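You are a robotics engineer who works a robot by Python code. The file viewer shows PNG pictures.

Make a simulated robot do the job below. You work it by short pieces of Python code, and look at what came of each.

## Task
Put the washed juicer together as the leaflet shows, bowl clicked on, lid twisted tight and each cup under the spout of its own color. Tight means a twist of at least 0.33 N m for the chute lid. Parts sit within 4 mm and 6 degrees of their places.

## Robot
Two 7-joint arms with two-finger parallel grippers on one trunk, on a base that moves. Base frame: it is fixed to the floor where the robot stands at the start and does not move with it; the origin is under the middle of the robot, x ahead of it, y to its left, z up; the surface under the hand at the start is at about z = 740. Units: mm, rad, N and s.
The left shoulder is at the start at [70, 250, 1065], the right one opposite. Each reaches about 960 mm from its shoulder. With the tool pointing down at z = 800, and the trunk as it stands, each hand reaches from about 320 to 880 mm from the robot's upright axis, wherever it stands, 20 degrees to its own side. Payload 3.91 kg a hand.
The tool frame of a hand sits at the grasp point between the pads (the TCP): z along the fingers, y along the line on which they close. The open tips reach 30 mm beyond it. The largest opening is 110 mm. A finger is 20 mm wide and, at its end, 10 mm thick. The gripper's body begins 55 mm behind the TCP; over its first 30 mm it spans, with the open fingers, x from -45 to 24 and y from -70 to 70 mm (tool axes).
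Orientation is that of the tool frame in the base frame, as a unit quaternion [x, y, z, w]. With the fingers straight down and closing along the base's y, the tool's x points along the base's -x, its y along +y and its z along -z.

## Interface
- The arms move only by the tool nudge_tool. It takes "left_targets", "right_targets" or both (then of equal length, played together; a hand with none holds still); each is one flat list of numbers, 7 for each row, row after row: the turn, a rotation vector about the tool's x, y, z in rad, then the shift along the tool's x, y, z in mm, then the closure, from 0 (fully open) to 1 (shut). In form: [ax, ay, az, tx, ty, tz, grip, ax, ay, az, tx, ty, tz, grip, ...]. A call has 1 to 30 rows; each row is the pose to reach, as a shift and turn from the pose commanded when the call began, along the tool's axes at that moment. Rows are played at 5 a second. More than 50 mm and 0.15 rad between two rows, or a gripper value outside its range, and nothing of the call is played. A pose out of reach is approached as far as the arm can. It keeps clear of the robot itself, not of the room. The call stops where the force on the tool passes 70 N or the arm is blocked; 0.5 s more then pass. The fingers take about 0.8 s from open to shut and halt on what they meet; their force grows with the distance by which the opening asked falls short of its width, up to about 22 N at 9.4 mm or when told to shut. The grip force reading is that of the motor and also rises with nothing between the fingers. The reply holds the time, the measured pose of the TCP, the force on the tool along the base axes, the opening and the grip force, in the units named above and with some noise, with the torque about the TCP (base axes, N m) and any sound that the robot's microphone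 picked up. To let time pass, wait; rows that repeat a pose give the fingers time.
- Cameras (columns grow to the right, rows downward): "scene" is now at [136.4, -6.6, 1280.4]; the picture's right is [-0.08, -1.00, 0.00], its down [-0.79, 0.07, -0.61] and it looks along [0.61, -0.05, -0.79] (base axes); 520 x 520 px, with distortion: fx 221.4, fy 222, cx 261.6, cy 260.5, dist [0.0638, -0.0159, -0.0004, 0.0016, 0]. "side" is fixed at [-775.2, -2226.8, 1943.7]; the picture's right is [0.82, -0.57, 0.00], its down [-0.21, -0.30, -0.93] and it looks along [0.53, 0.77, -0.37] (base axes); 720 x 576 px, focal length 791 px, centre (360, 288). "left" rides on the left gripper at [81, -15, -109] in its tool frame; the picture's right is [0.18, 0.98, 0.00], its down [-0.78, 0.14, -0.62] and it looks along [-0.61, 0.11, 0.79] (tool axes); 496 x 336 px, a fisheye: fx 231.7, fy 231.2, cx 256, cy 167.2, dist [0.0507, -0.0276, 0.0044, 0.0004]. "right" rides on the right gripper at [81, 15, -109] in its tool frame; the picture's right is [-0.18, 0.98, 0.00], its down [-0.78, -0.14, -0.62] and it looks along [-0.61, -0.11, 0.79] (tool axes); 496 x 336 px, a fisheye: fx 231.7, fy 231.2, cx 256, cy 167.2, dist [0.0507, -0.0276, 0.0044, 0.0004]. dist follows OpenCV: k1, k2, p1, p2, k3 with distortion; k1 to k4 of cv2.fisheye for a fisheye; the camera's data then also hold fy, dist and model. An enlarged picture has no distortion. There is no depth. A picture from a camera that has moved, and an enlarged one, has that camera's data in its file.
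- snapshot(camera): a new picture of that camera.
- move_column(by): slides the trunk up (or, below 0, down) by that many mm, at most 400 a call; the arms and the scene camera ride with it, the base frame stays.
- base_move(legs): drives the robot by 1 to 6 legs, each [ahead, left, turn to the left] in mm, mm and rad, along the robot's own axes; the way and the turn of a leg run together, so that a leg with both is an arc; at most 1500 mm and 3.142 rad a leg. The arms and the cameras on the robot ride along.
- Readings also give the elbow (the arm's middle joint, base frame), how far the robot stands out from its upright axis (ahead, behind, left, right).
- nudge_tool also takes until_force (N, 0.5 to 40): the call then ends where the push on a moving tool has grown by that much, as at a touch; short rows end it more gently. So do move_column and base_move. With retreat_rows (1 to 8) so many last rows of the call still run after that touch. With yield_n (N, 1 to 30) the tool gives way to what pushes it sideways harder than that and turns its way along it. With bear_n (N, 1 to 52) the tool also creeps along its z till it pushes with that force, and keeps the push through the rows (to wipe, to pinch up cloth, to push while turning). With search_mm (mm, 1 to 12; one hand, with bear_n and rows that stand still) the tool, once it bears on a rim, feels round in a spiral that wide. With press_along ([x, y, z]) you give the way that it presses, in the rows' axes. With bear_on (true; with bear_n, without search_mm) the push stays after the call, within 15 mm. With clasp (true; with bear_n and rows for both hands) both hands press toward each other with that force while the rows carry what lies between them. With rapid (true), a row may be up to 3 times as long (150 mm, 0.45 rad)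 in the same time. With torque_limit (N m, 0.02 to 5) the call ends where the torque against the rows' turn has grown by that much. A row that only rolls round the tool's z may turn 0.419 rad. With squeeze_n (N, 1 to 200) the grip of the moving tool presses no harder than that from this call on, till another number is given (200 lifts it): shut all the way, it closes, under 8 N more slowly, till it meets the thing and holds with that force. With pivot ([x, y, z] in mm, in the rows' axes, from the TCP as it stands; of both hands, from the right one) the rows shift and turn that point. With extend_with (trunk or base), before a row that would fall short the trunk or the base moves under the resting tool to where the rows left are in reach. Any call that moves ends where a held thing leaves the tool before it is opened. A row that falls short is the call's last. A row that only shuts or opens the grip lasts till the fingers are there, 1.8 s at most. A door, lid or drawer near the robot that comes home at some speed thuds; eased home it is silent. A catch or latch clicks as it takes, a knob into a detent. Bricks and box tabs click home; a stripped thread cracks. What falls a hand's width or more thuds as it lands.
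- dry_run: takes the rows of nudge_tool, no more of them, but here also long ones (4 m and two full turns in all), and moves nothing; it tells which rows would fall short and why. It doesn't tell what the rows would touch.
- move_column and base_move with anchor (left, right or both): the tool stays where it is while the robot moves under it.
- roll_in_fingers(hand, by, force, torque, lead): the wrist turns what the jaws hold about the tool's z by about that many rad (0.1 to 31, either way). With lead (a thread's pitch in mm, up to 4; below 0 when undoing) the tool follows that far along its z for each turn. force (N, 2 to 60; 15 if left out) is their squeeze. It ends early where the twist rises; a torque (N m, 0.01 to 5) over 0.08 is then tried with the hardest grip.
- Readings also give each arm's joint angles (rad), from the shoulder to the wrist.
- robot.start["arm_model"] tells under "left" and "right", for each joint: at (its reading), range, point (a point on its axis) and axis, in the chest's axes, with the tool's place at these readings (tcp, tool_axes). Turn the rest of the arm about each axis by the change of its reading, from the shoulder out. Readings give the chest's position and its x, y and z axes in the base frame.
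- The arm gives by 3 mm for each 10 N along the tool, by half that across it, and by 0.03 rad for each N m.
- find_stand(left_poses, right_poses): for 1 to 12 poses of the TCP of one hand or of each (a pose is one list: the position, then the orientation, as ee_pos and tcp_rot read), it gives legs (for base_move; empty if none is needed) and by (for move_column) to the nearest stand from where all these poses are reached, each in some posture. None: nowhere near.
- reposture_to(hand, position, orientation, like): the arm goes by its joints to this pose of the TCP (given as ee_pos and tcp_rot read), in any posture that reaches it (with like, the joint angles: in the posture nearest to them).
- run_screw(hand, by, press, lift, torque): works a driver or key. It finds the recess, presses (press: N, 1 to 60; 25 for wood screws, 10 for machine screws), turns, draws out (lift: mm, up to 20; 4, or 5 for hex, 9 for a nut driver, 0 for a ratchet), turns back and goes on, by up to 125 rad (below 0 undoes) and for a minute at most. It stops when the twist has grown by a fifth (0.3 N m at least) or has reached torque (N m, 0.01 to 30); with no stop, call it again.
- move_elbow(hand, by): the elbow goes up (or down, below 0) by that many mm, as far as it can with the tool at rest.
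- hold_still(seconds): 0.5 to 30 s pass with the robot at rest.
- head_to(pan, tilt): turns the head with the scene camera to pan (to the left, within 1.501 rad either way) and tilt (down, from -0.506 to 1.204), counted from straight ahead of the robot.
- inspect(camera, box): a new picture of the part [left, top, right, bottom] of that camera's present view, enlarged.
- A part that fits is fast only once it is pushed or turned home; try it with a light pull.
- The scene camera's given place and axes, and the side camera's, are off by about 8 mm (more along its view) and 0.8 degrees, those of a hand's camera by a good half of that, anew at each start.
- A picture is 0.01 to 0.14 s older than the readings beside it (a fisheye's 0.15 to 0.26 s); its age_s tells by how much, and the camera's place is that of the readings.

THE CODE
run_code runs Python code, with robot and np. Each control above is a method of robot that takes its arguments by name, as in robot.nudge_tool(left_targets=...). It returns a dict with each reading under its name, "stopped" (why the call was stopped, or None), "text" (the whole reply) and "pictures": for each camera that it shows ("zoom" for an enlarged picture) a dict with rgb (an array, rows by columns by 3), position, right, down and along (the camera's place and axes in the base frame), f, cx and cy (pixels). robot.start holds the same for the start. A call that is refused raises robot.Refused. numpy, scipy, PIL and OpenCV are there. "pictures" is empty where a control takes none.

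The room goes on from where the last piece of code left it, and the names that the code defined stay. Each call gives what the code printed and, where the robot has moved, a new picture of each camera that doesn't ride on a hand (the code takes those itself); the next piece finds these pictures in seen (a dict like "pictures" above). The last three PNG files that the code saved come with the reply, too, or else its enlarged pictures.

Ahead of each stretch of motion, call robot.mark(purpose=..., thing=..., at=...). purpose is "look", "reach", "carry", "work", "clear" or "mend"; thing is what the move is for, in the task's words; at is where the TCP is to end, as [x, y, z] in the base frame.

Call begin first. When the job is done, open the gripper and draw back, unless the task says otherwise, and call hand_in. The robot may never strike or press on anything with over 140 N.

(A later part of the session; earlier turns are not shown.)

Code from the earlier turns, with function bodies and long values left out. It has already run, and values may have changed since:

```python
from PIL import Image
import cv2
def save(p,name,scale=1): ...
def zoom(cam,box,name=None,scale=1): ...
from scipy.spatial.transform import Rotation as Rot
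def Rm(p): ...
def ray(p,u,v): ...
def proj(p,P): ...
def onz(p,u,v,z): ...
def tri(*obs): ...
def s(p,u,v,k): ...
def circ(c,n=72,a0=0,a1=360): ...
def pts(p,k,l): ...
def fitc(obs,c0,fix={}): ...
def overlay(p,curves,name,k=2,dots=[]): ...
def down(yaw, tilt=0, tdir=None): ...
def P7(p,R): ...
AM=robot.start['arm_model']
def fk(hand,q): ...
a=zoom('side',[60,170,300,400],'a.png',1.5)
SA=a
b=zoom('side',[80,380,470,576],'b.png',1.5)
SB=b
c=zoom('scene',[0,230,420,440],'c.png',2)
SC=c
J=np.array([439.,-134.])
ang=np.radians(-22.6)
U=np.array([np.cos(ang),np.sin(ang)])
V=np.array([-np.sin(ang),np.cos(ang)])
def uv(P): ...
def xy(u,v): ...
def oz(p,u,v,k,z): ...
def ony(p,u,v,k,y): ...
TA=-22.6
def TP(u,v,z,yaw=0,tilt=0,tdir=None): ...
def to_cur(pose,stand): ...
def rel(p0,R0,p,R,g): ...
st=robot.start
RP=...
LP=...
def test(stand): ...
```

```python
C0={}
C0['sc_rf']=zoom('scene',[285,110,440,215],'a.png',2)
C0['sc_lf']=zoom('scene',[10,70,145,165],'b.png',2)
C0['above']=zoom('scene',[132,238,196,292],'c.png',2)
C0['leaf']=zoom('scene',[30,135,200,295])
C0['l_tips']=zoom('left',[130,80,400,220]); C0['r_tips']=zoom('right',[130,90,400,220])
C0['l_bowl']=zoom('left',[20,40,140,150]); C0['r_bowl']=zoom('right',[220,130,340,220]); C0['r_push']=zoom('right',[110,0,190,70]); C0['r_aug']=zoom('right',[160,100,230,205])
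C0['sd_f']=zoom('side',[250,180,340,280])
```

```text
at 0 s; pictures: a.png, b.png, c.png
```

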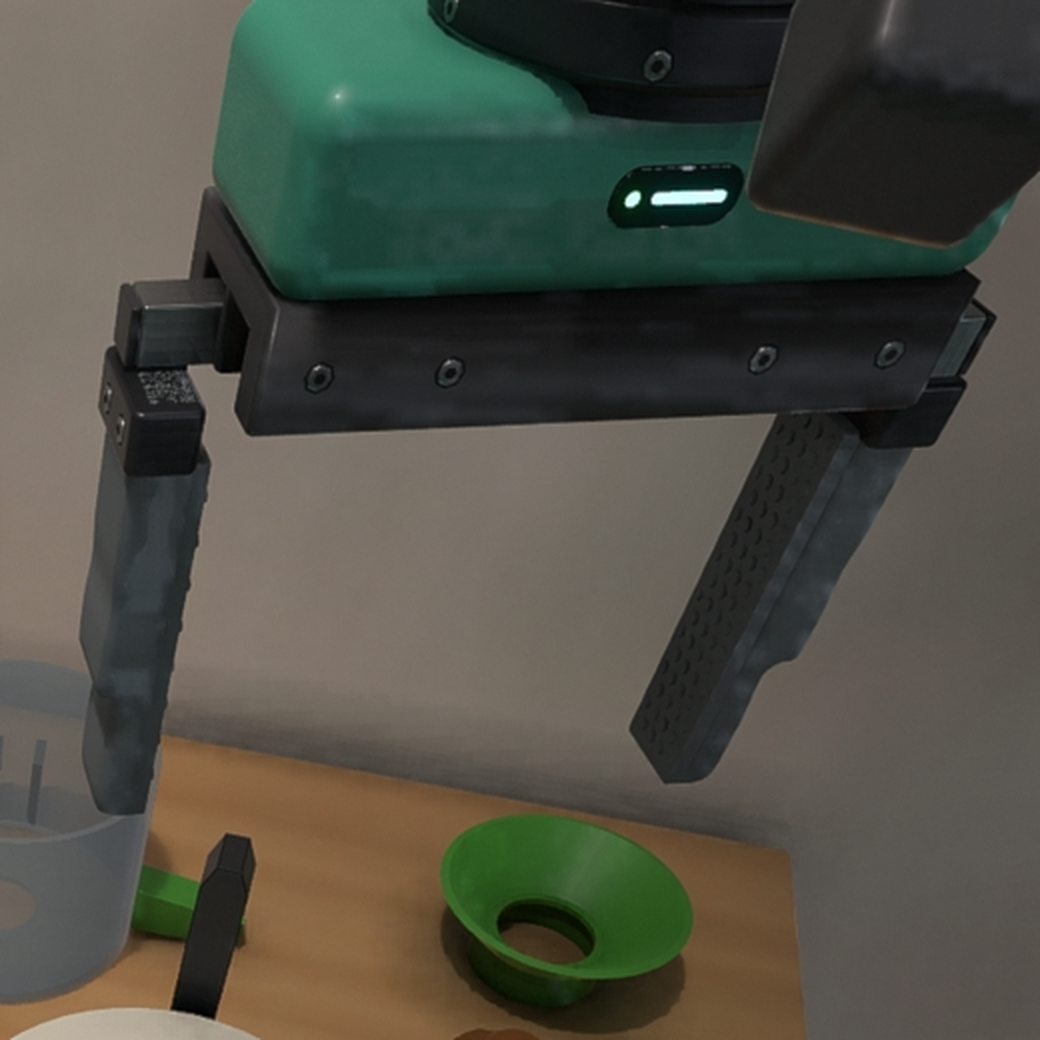

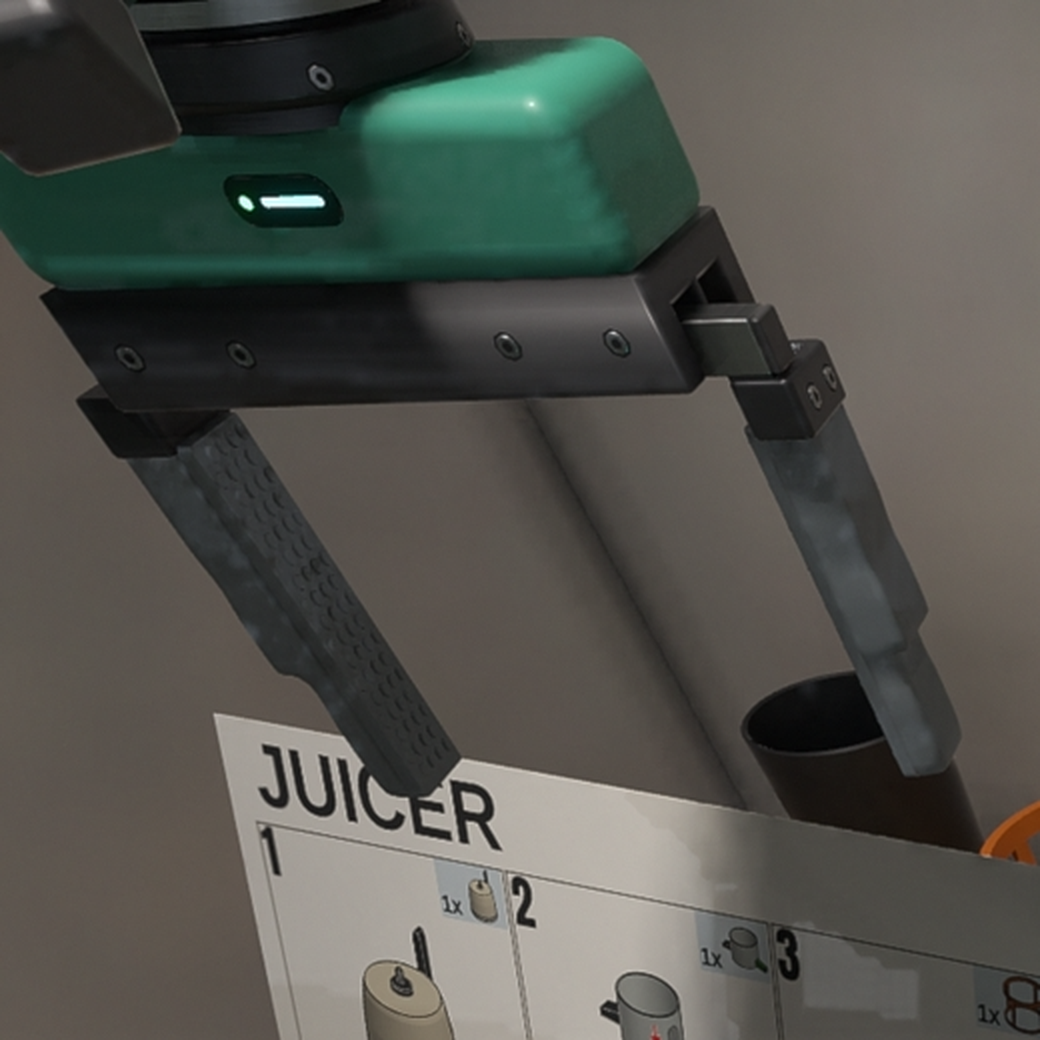

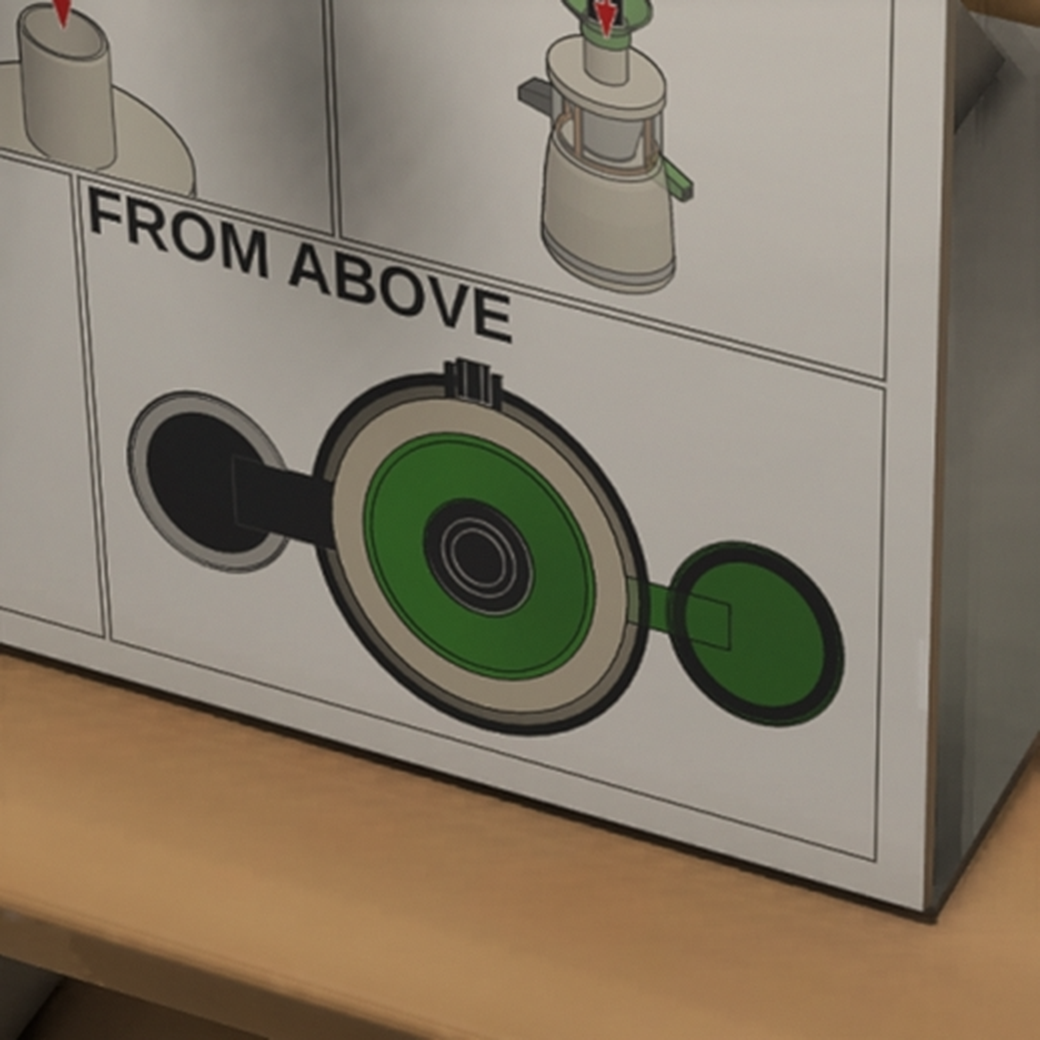

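```python
im=cv2.resize(np.asarray(C0['above']['rgb']).astype(np.uint8),None,fx=2,fy=2,interpolation=cv2.INTER_CUBIC)
src=np.float32([(79,178),(884,389),(875,861),(112,640)]); W,Hh=1200,750
Hm=cv2.getPerspectiveTransform(src,np.float32([(0,0),(W,0),(W,Hh),(0,Hh)]))
fl=cv2.warpPerspective(im,Hm,(W,Hh),flags=cv2.INTER_CUBIC); Image.fromarray(fl).save('a.png')
save(C0['r_tips'],'b.png',2); save(C0['l_tips'],'c.png',2)
```

```text
at 0 s; pictures: a.png, b.png, c.png
```

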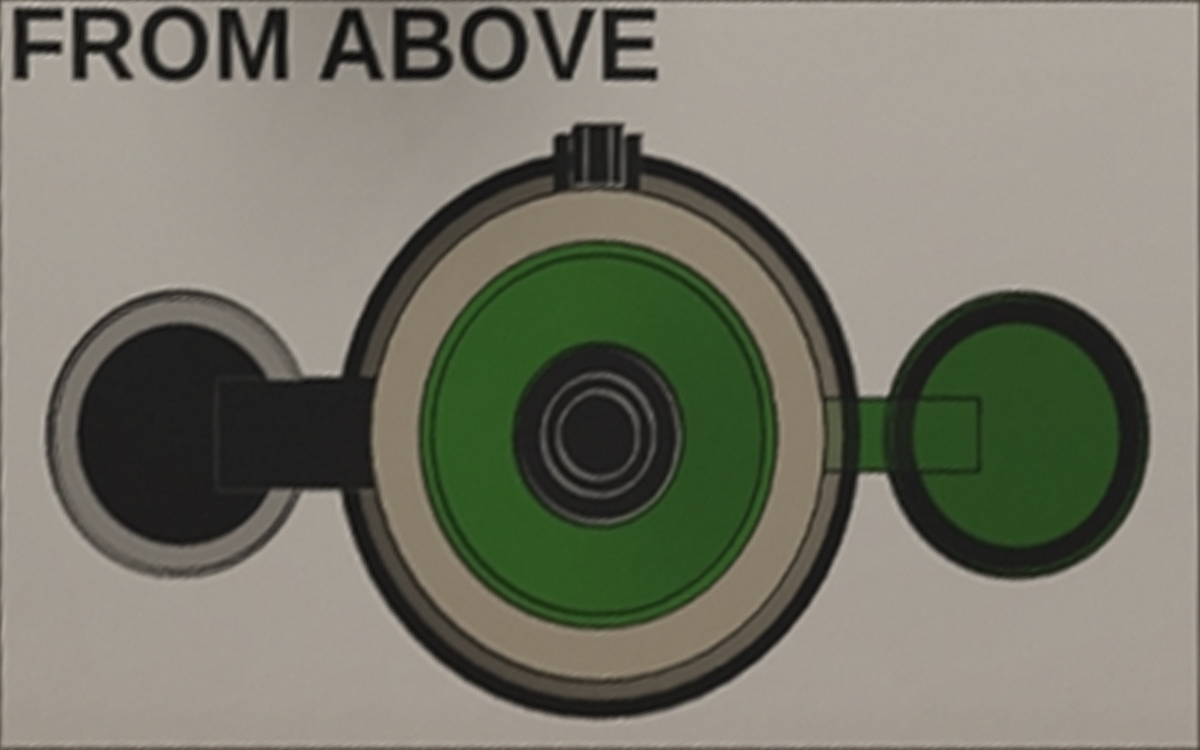

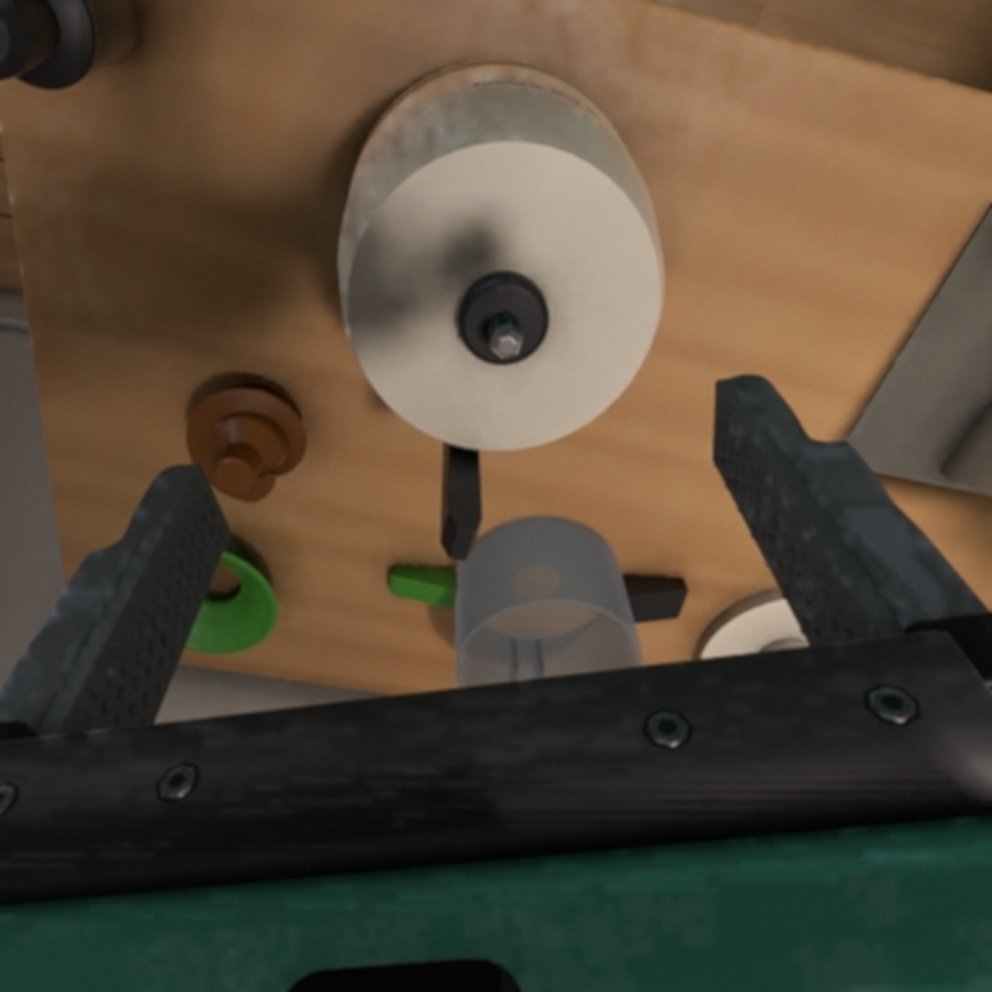

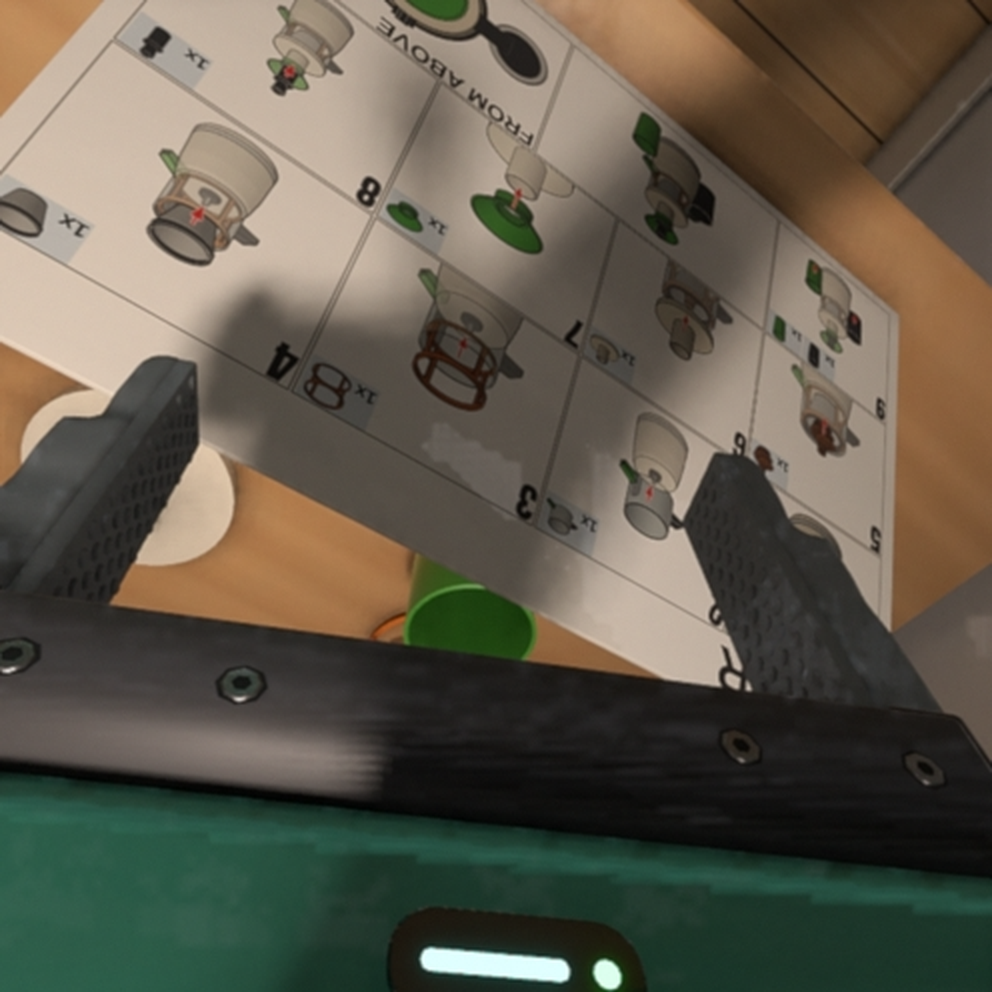

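```python
S=xy(-330,300); th=np.radians(TA-20)
vv=Rot.from_euler('z',-th/2).apply([S[0],S[1],0])[:2]*(th/2)/np.sin(th/2); print(S,vv,th)
e=Rot.from_euler('z',th).apply([396,-149,1385])+[S[0],S[1],0]
robot.mark(purpose='reach',thing='bowl',at=[float(x) for x in e])
r=robot.move_column(by=280); print(r['text'])
if r['stopped'] is None:
    r=robot.base_move(legs=[[float(vv[0]),float(vv[1]),float(th)]]); print(r['text'])
last=r
```

```text
[249.63 269.78] [137.73 350.04] -0.7435102613495844
clock: 4.0
left_ee_pos: [604.4, 265.0, 1370.6]
left_tcp_rot: [0.0, 1.0, -0.001, -0.002]
left_wrist_force: [0.3, 1.1, 0.1]
left_ft_torque: [0.01, 0.01, 0.01]
left_finger_gap: 110.1
left_finger_force: 0.0
left_joint angles: [1.744, 0.75, -1.241, 1.576, 1.712, -2.014, 0.88]
left_elbow: [369.0, 508.4, 1401.6]
right_ee_pos: [398.5, -148.3, 1385.3]
right_tcp_rot: [-0.001, 1.0, 0.0, -0.001]
right_wrist_force: [1.0, -0.5, 1.0]
right_ft_torque: [0.02, -0.02, -0.02]
right_finger_gap: 109.9
right_finger_force: 0.1
right_joint angles: [1.749, 0.654, -1.044, 2.124, -1.079, 2.012, -1.522]
right_elbow: [392.7, -480.4, 1413.5]
trunk travel left (down, up): [-780.0, 160.0]
robot x, y, heading: [-3.0, 1.5, -0.001]
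stands out: [661.0, 290.0, 592.0, 561.0]
chest position: [5.4, 0.0, 1343.0]
chest axes: [[1.0, 0.0, -0.0042], [0.0, 1.0, -0.0003], [0.0042, 0.0003, 1.0]]
head pan, tilt: [-0.086, 0.908]
clock: 6.9
left_ee_pos: [876.5, 65.8, 1370.2]
left_tcp_rot: [0.358, 0.934, 0.0, -0.002]
left_wrist_force: [0.7, 0.0, -0.5]
left_ft_torque: [0.02, 0.02, 0.01]
left_finger_gap: 110.1
left_finger_force: 0.1
left_joint angles: [1.745, 0.75, -1.239, 1.574, 1.712, -2.016, 0.878]
left_elbow: [866.1, 404.2, 1399.3]
right_ee_pos: [446.6, -103.7, 1385.0]
right_tcp_rot: [0.36, 0.933, 0.0, -0.002]
right_wrist_force: [0.2, -0.2, -0.2]
right_ft_torque: [0.01, -0.01, 0.01]
right_finger_gap: 109.9
right_finger_force: 0.1
right_joint angles: [1.749, 0.653, -1.045, 2.122, -1.079, 2.012, -1.52]
right_elbow: [218.2, -341.1, 1413.9]
trunk travel left (down, up): [-778.0, 162.0]
robot x, y, heading: [249.4, 276.0, -0.734]
stands out: [661.0, 290.0, 593.0, 560.0]
chest position: [255.4, 270.8, 1342.1]
chest axes: [[0.7415, -0.6709, -0.0045], [0.6709, 0.7415, -0.0009], [0.0039, -0.0023, 1.0]]
head pan, tilt: [-0.086, 0.908]
at 7 s; pictures: scene, side
```

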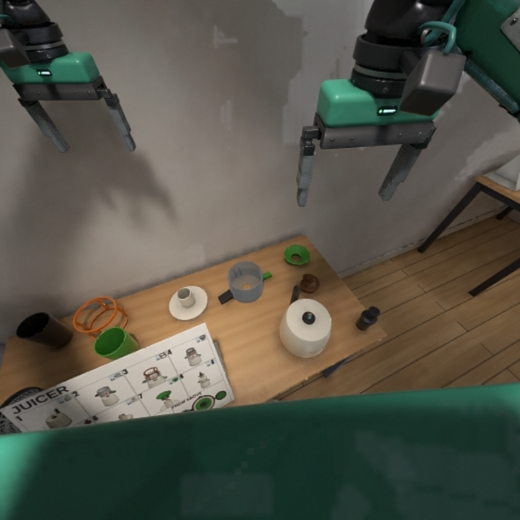

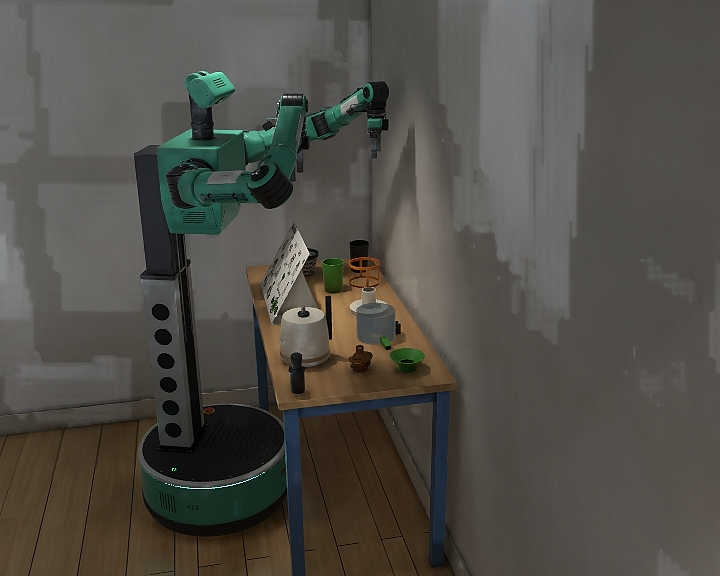

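```python
C1={'scene':seen['scene'],'side':seen['side']}; ST1=last
C1['sd_base']=zoom('side',[270,280,390,376],'a.png',1.5)
C1['sd_back']=zoom('side',[285,220,405,316],'b.png',1.5)
C1['sc_base']=zoom('scene',[265,275,350,360],'c.png',2)
```

```text
at 7 s; pictures: a.png, b.png, c.png
```

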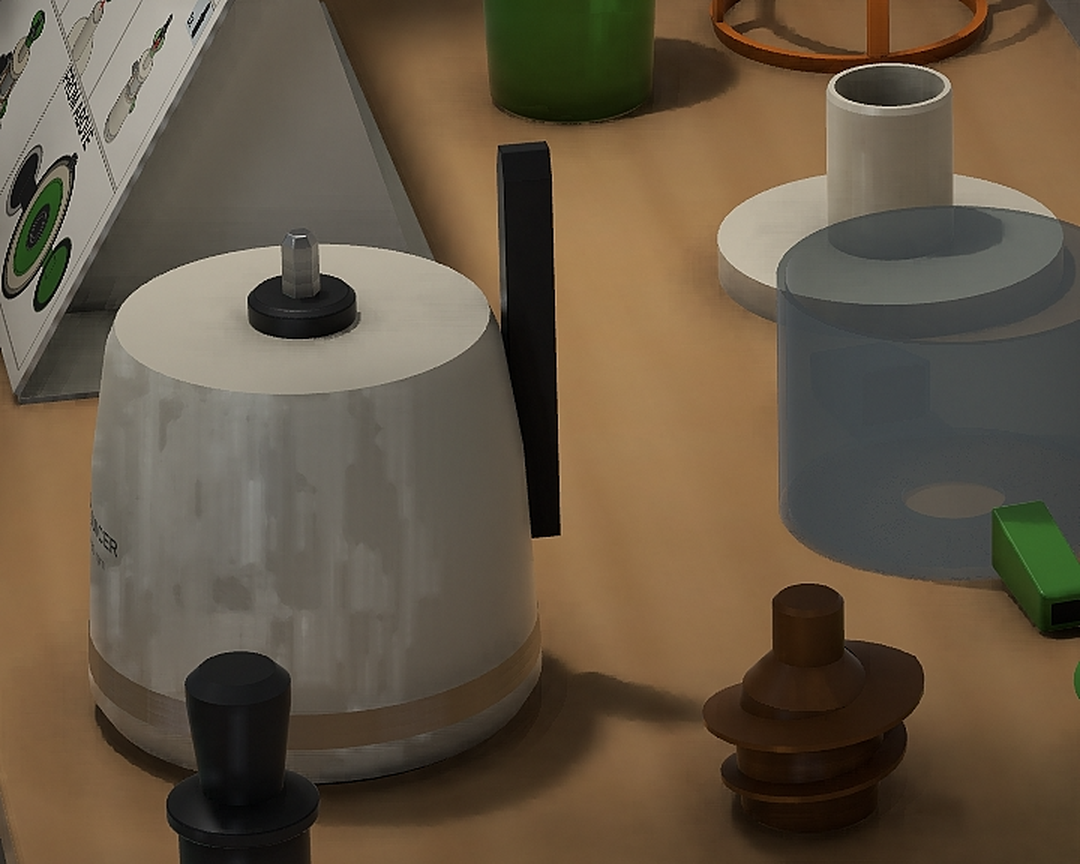

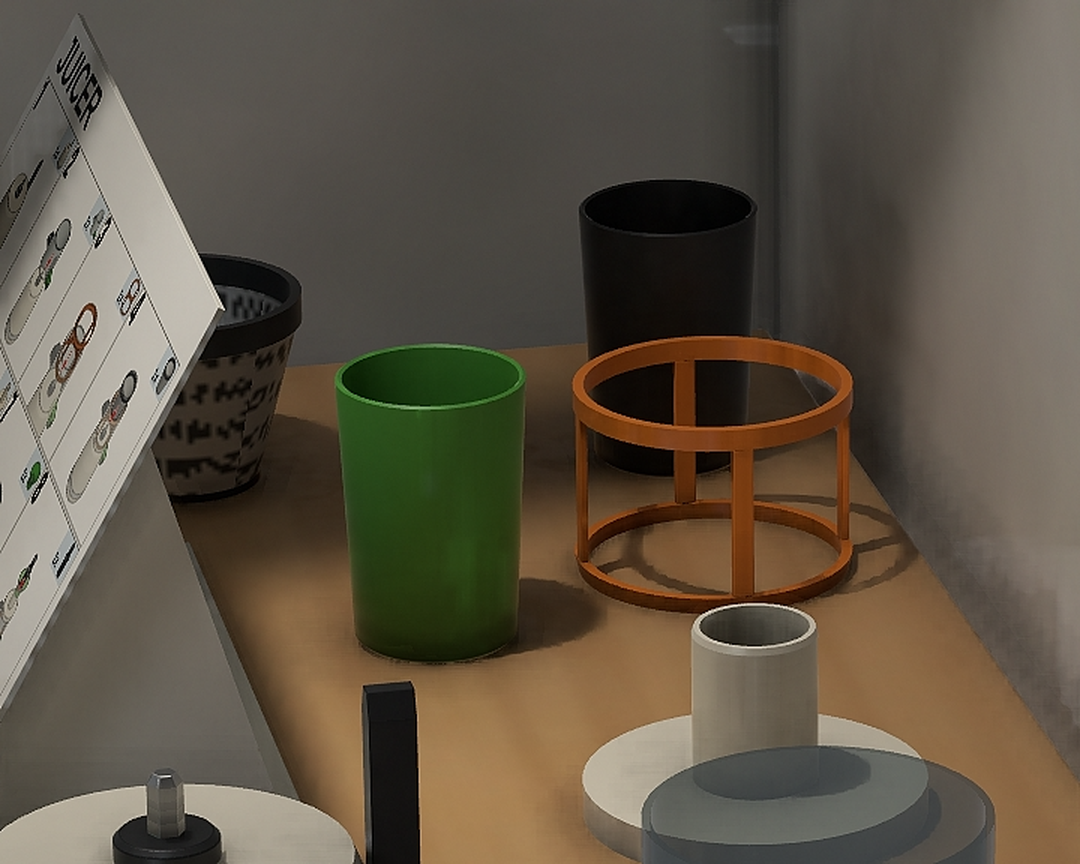

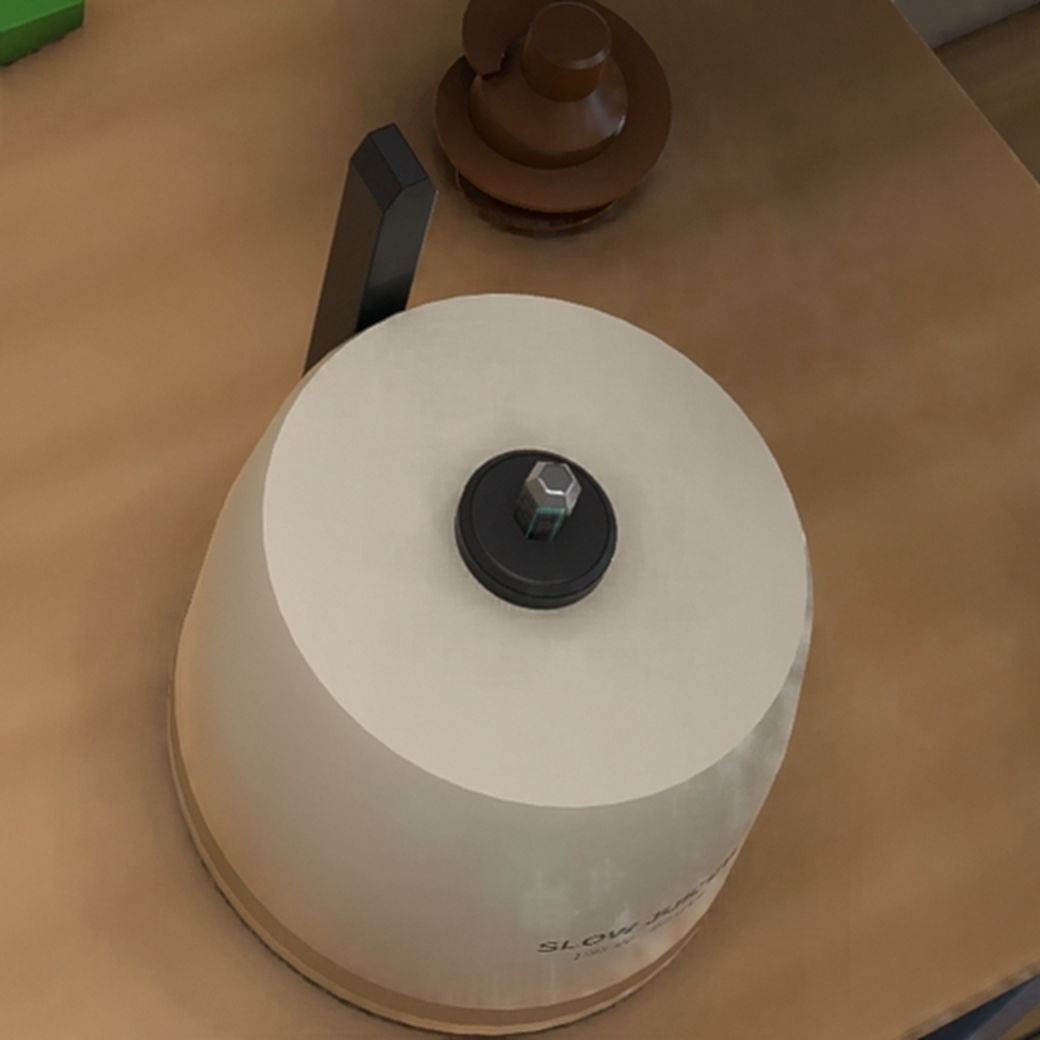

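```python
C1['sc_bowl']=zoom('scene',[210,245,285,320],'a.png',2)
C1['sc_cage']=zoom('scene',[60,285,150,375],'b.png',2)
C1['sc_left']=zoom('scene',[0,305,110,420],'c.png',2)
```

```text
at 7 s; pictures: a.png, b.png, c.png
```

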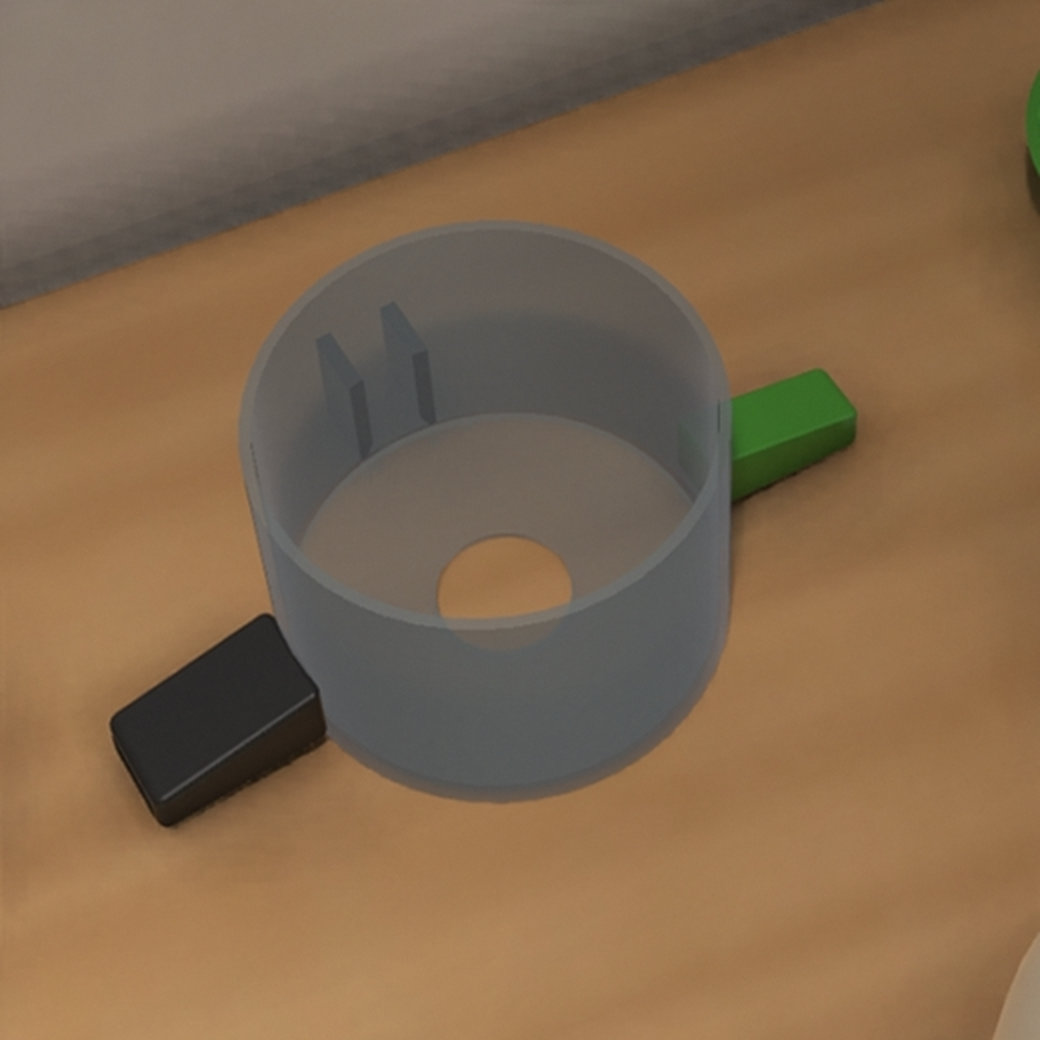

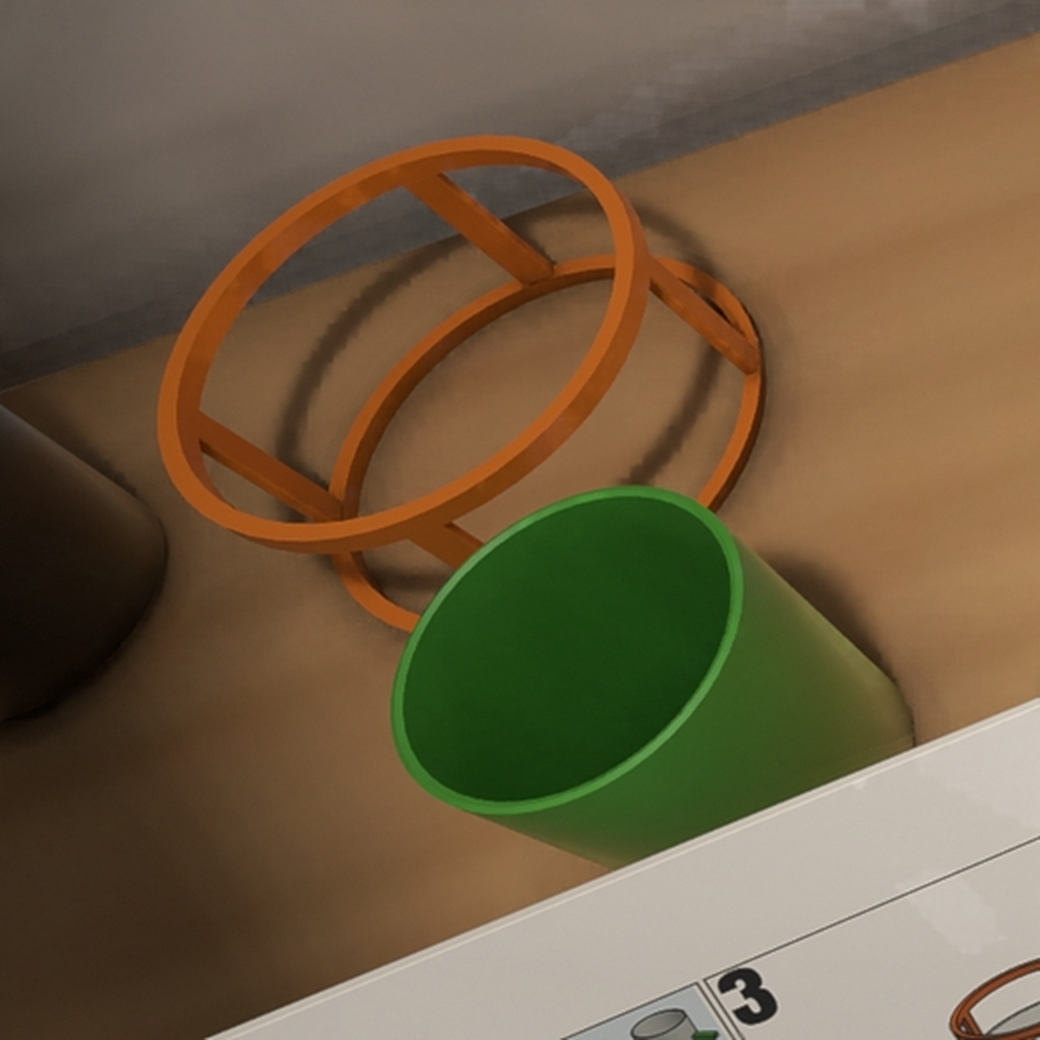

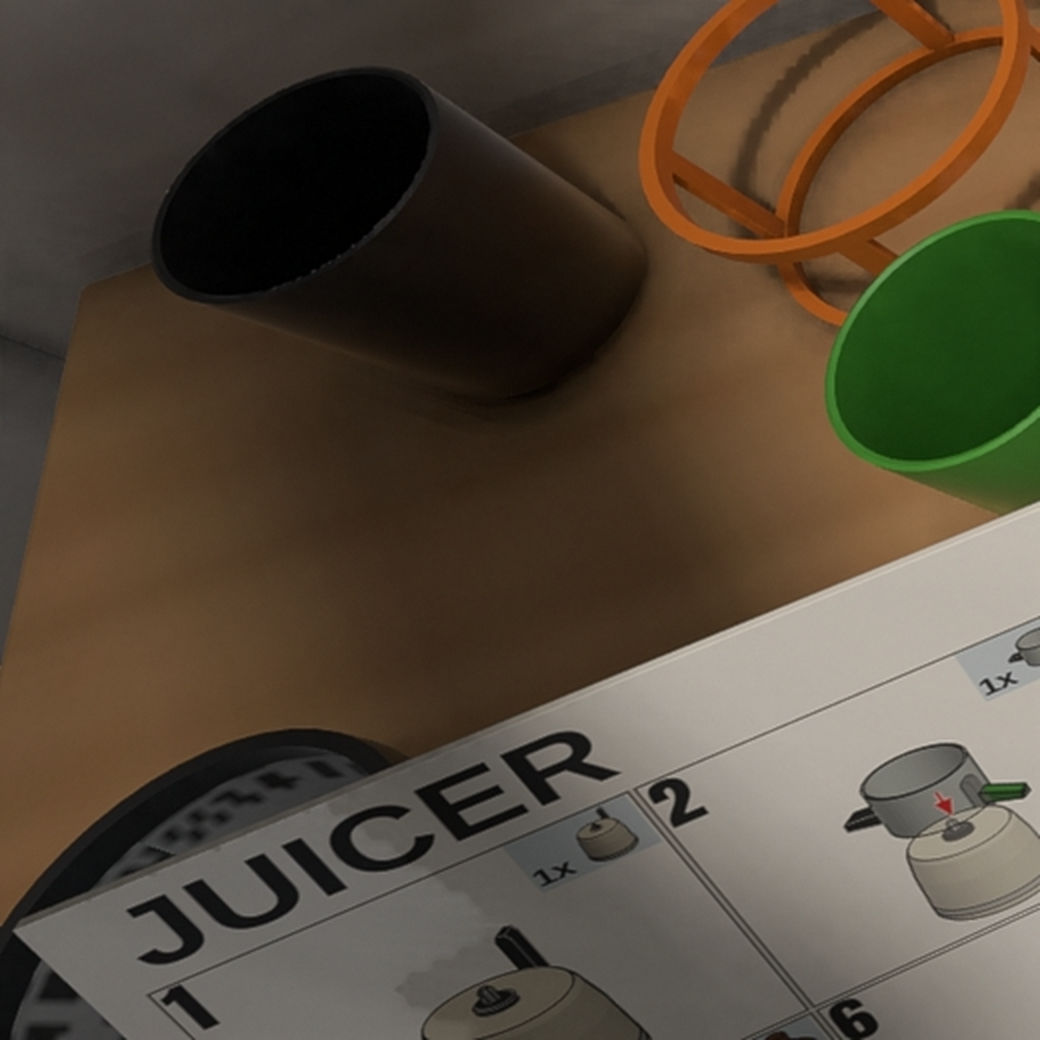

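```python
C1['L']=robot.snapshot(camera='left')['pictures']['left']; C1['R']=robot.snapshot(camera='right')['pictures']['right']
save(C1['L'],'a.png',2); save(C1['R'],'b.png',2)
C1['sd_hands']=zoom('side',[280,80,410,184],'c.png',1.5)
```

```text
at 7 s; pictures: a.png, b.png, c.png
```

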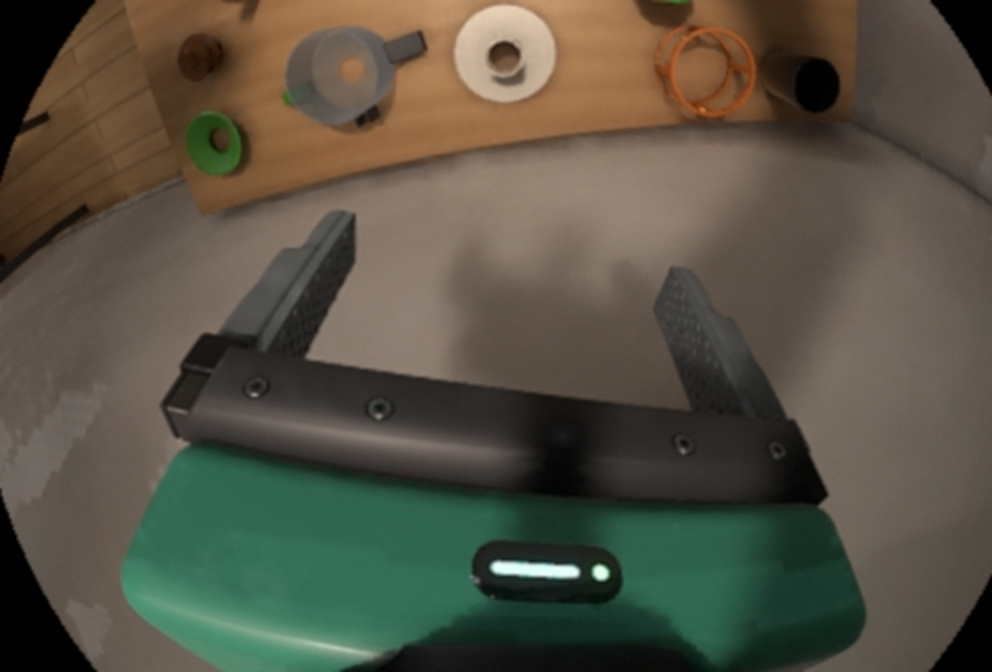

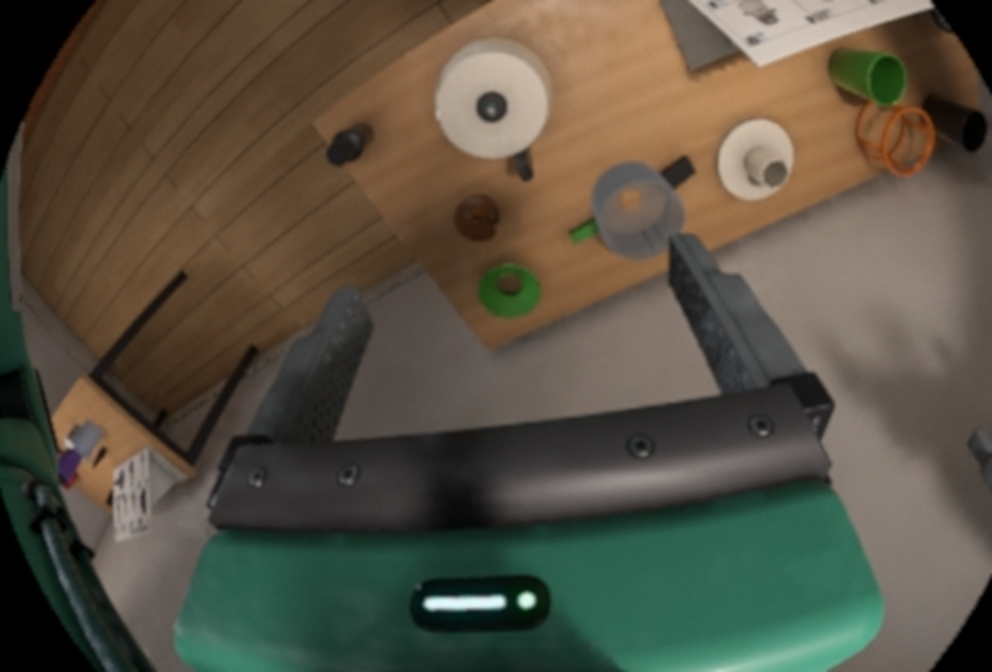

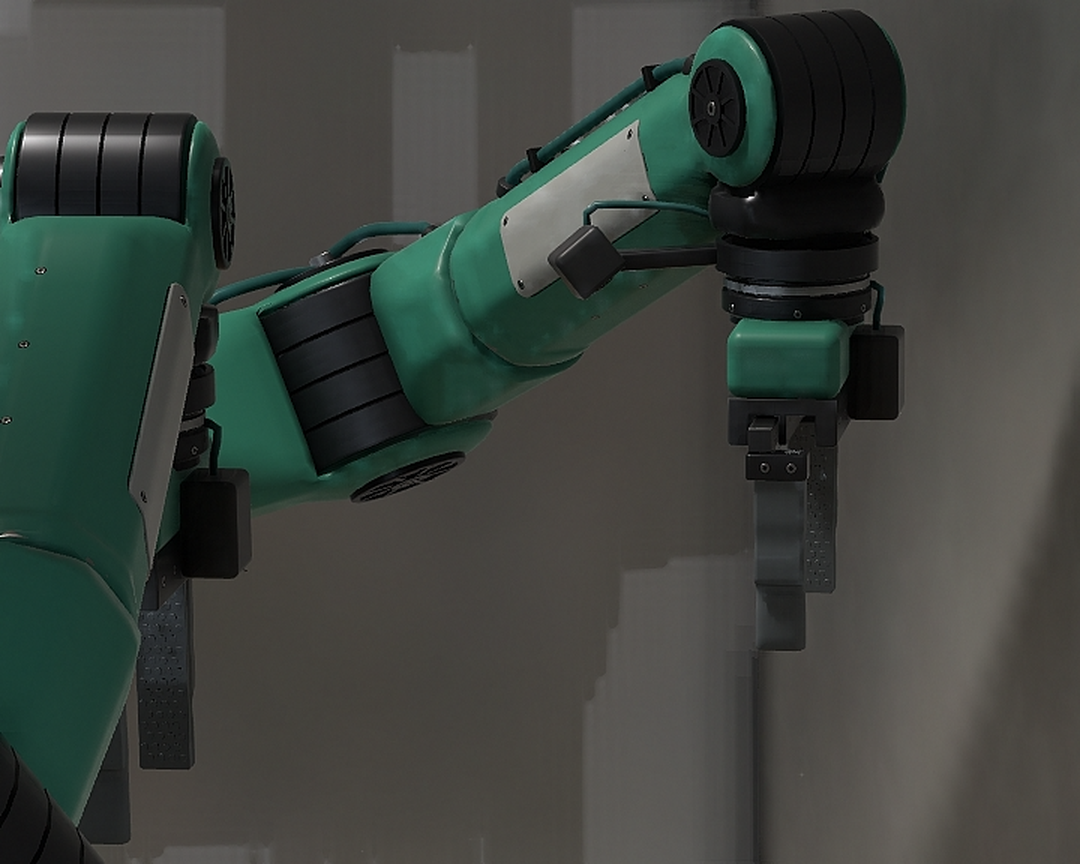

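```python
C1['r_base']=zoom('right',[205,10,295,125],'a.png',2)
C1['r_bowl']=zoom('right',[275,50,405,135],'b.png',2)
C1['l_bowl']=zoom('left',[130,0,290,75],'c.png',2)
C1['l_cage']=zoom('left',[315,0,435,70]); C1['r_cage']=zoom('right',[405,15,496,95]); C1['r_hop']=zoom('right',[215,90,285,180]); C1['l_hop']=zoom('left',[75,10,135,112]); C1['r_push']=zoom('right',[150,45,200,95])
C1['sc_hop']=zoom('scene',[270,230,335,300]); C1['sc_lid']=zoom('scene',[160,272,220,332]); C1['sc_push']=zoom('scene',[345,295,395,345])
```

```text
at 7 s; pictures: a.png, b.png, c.png
```

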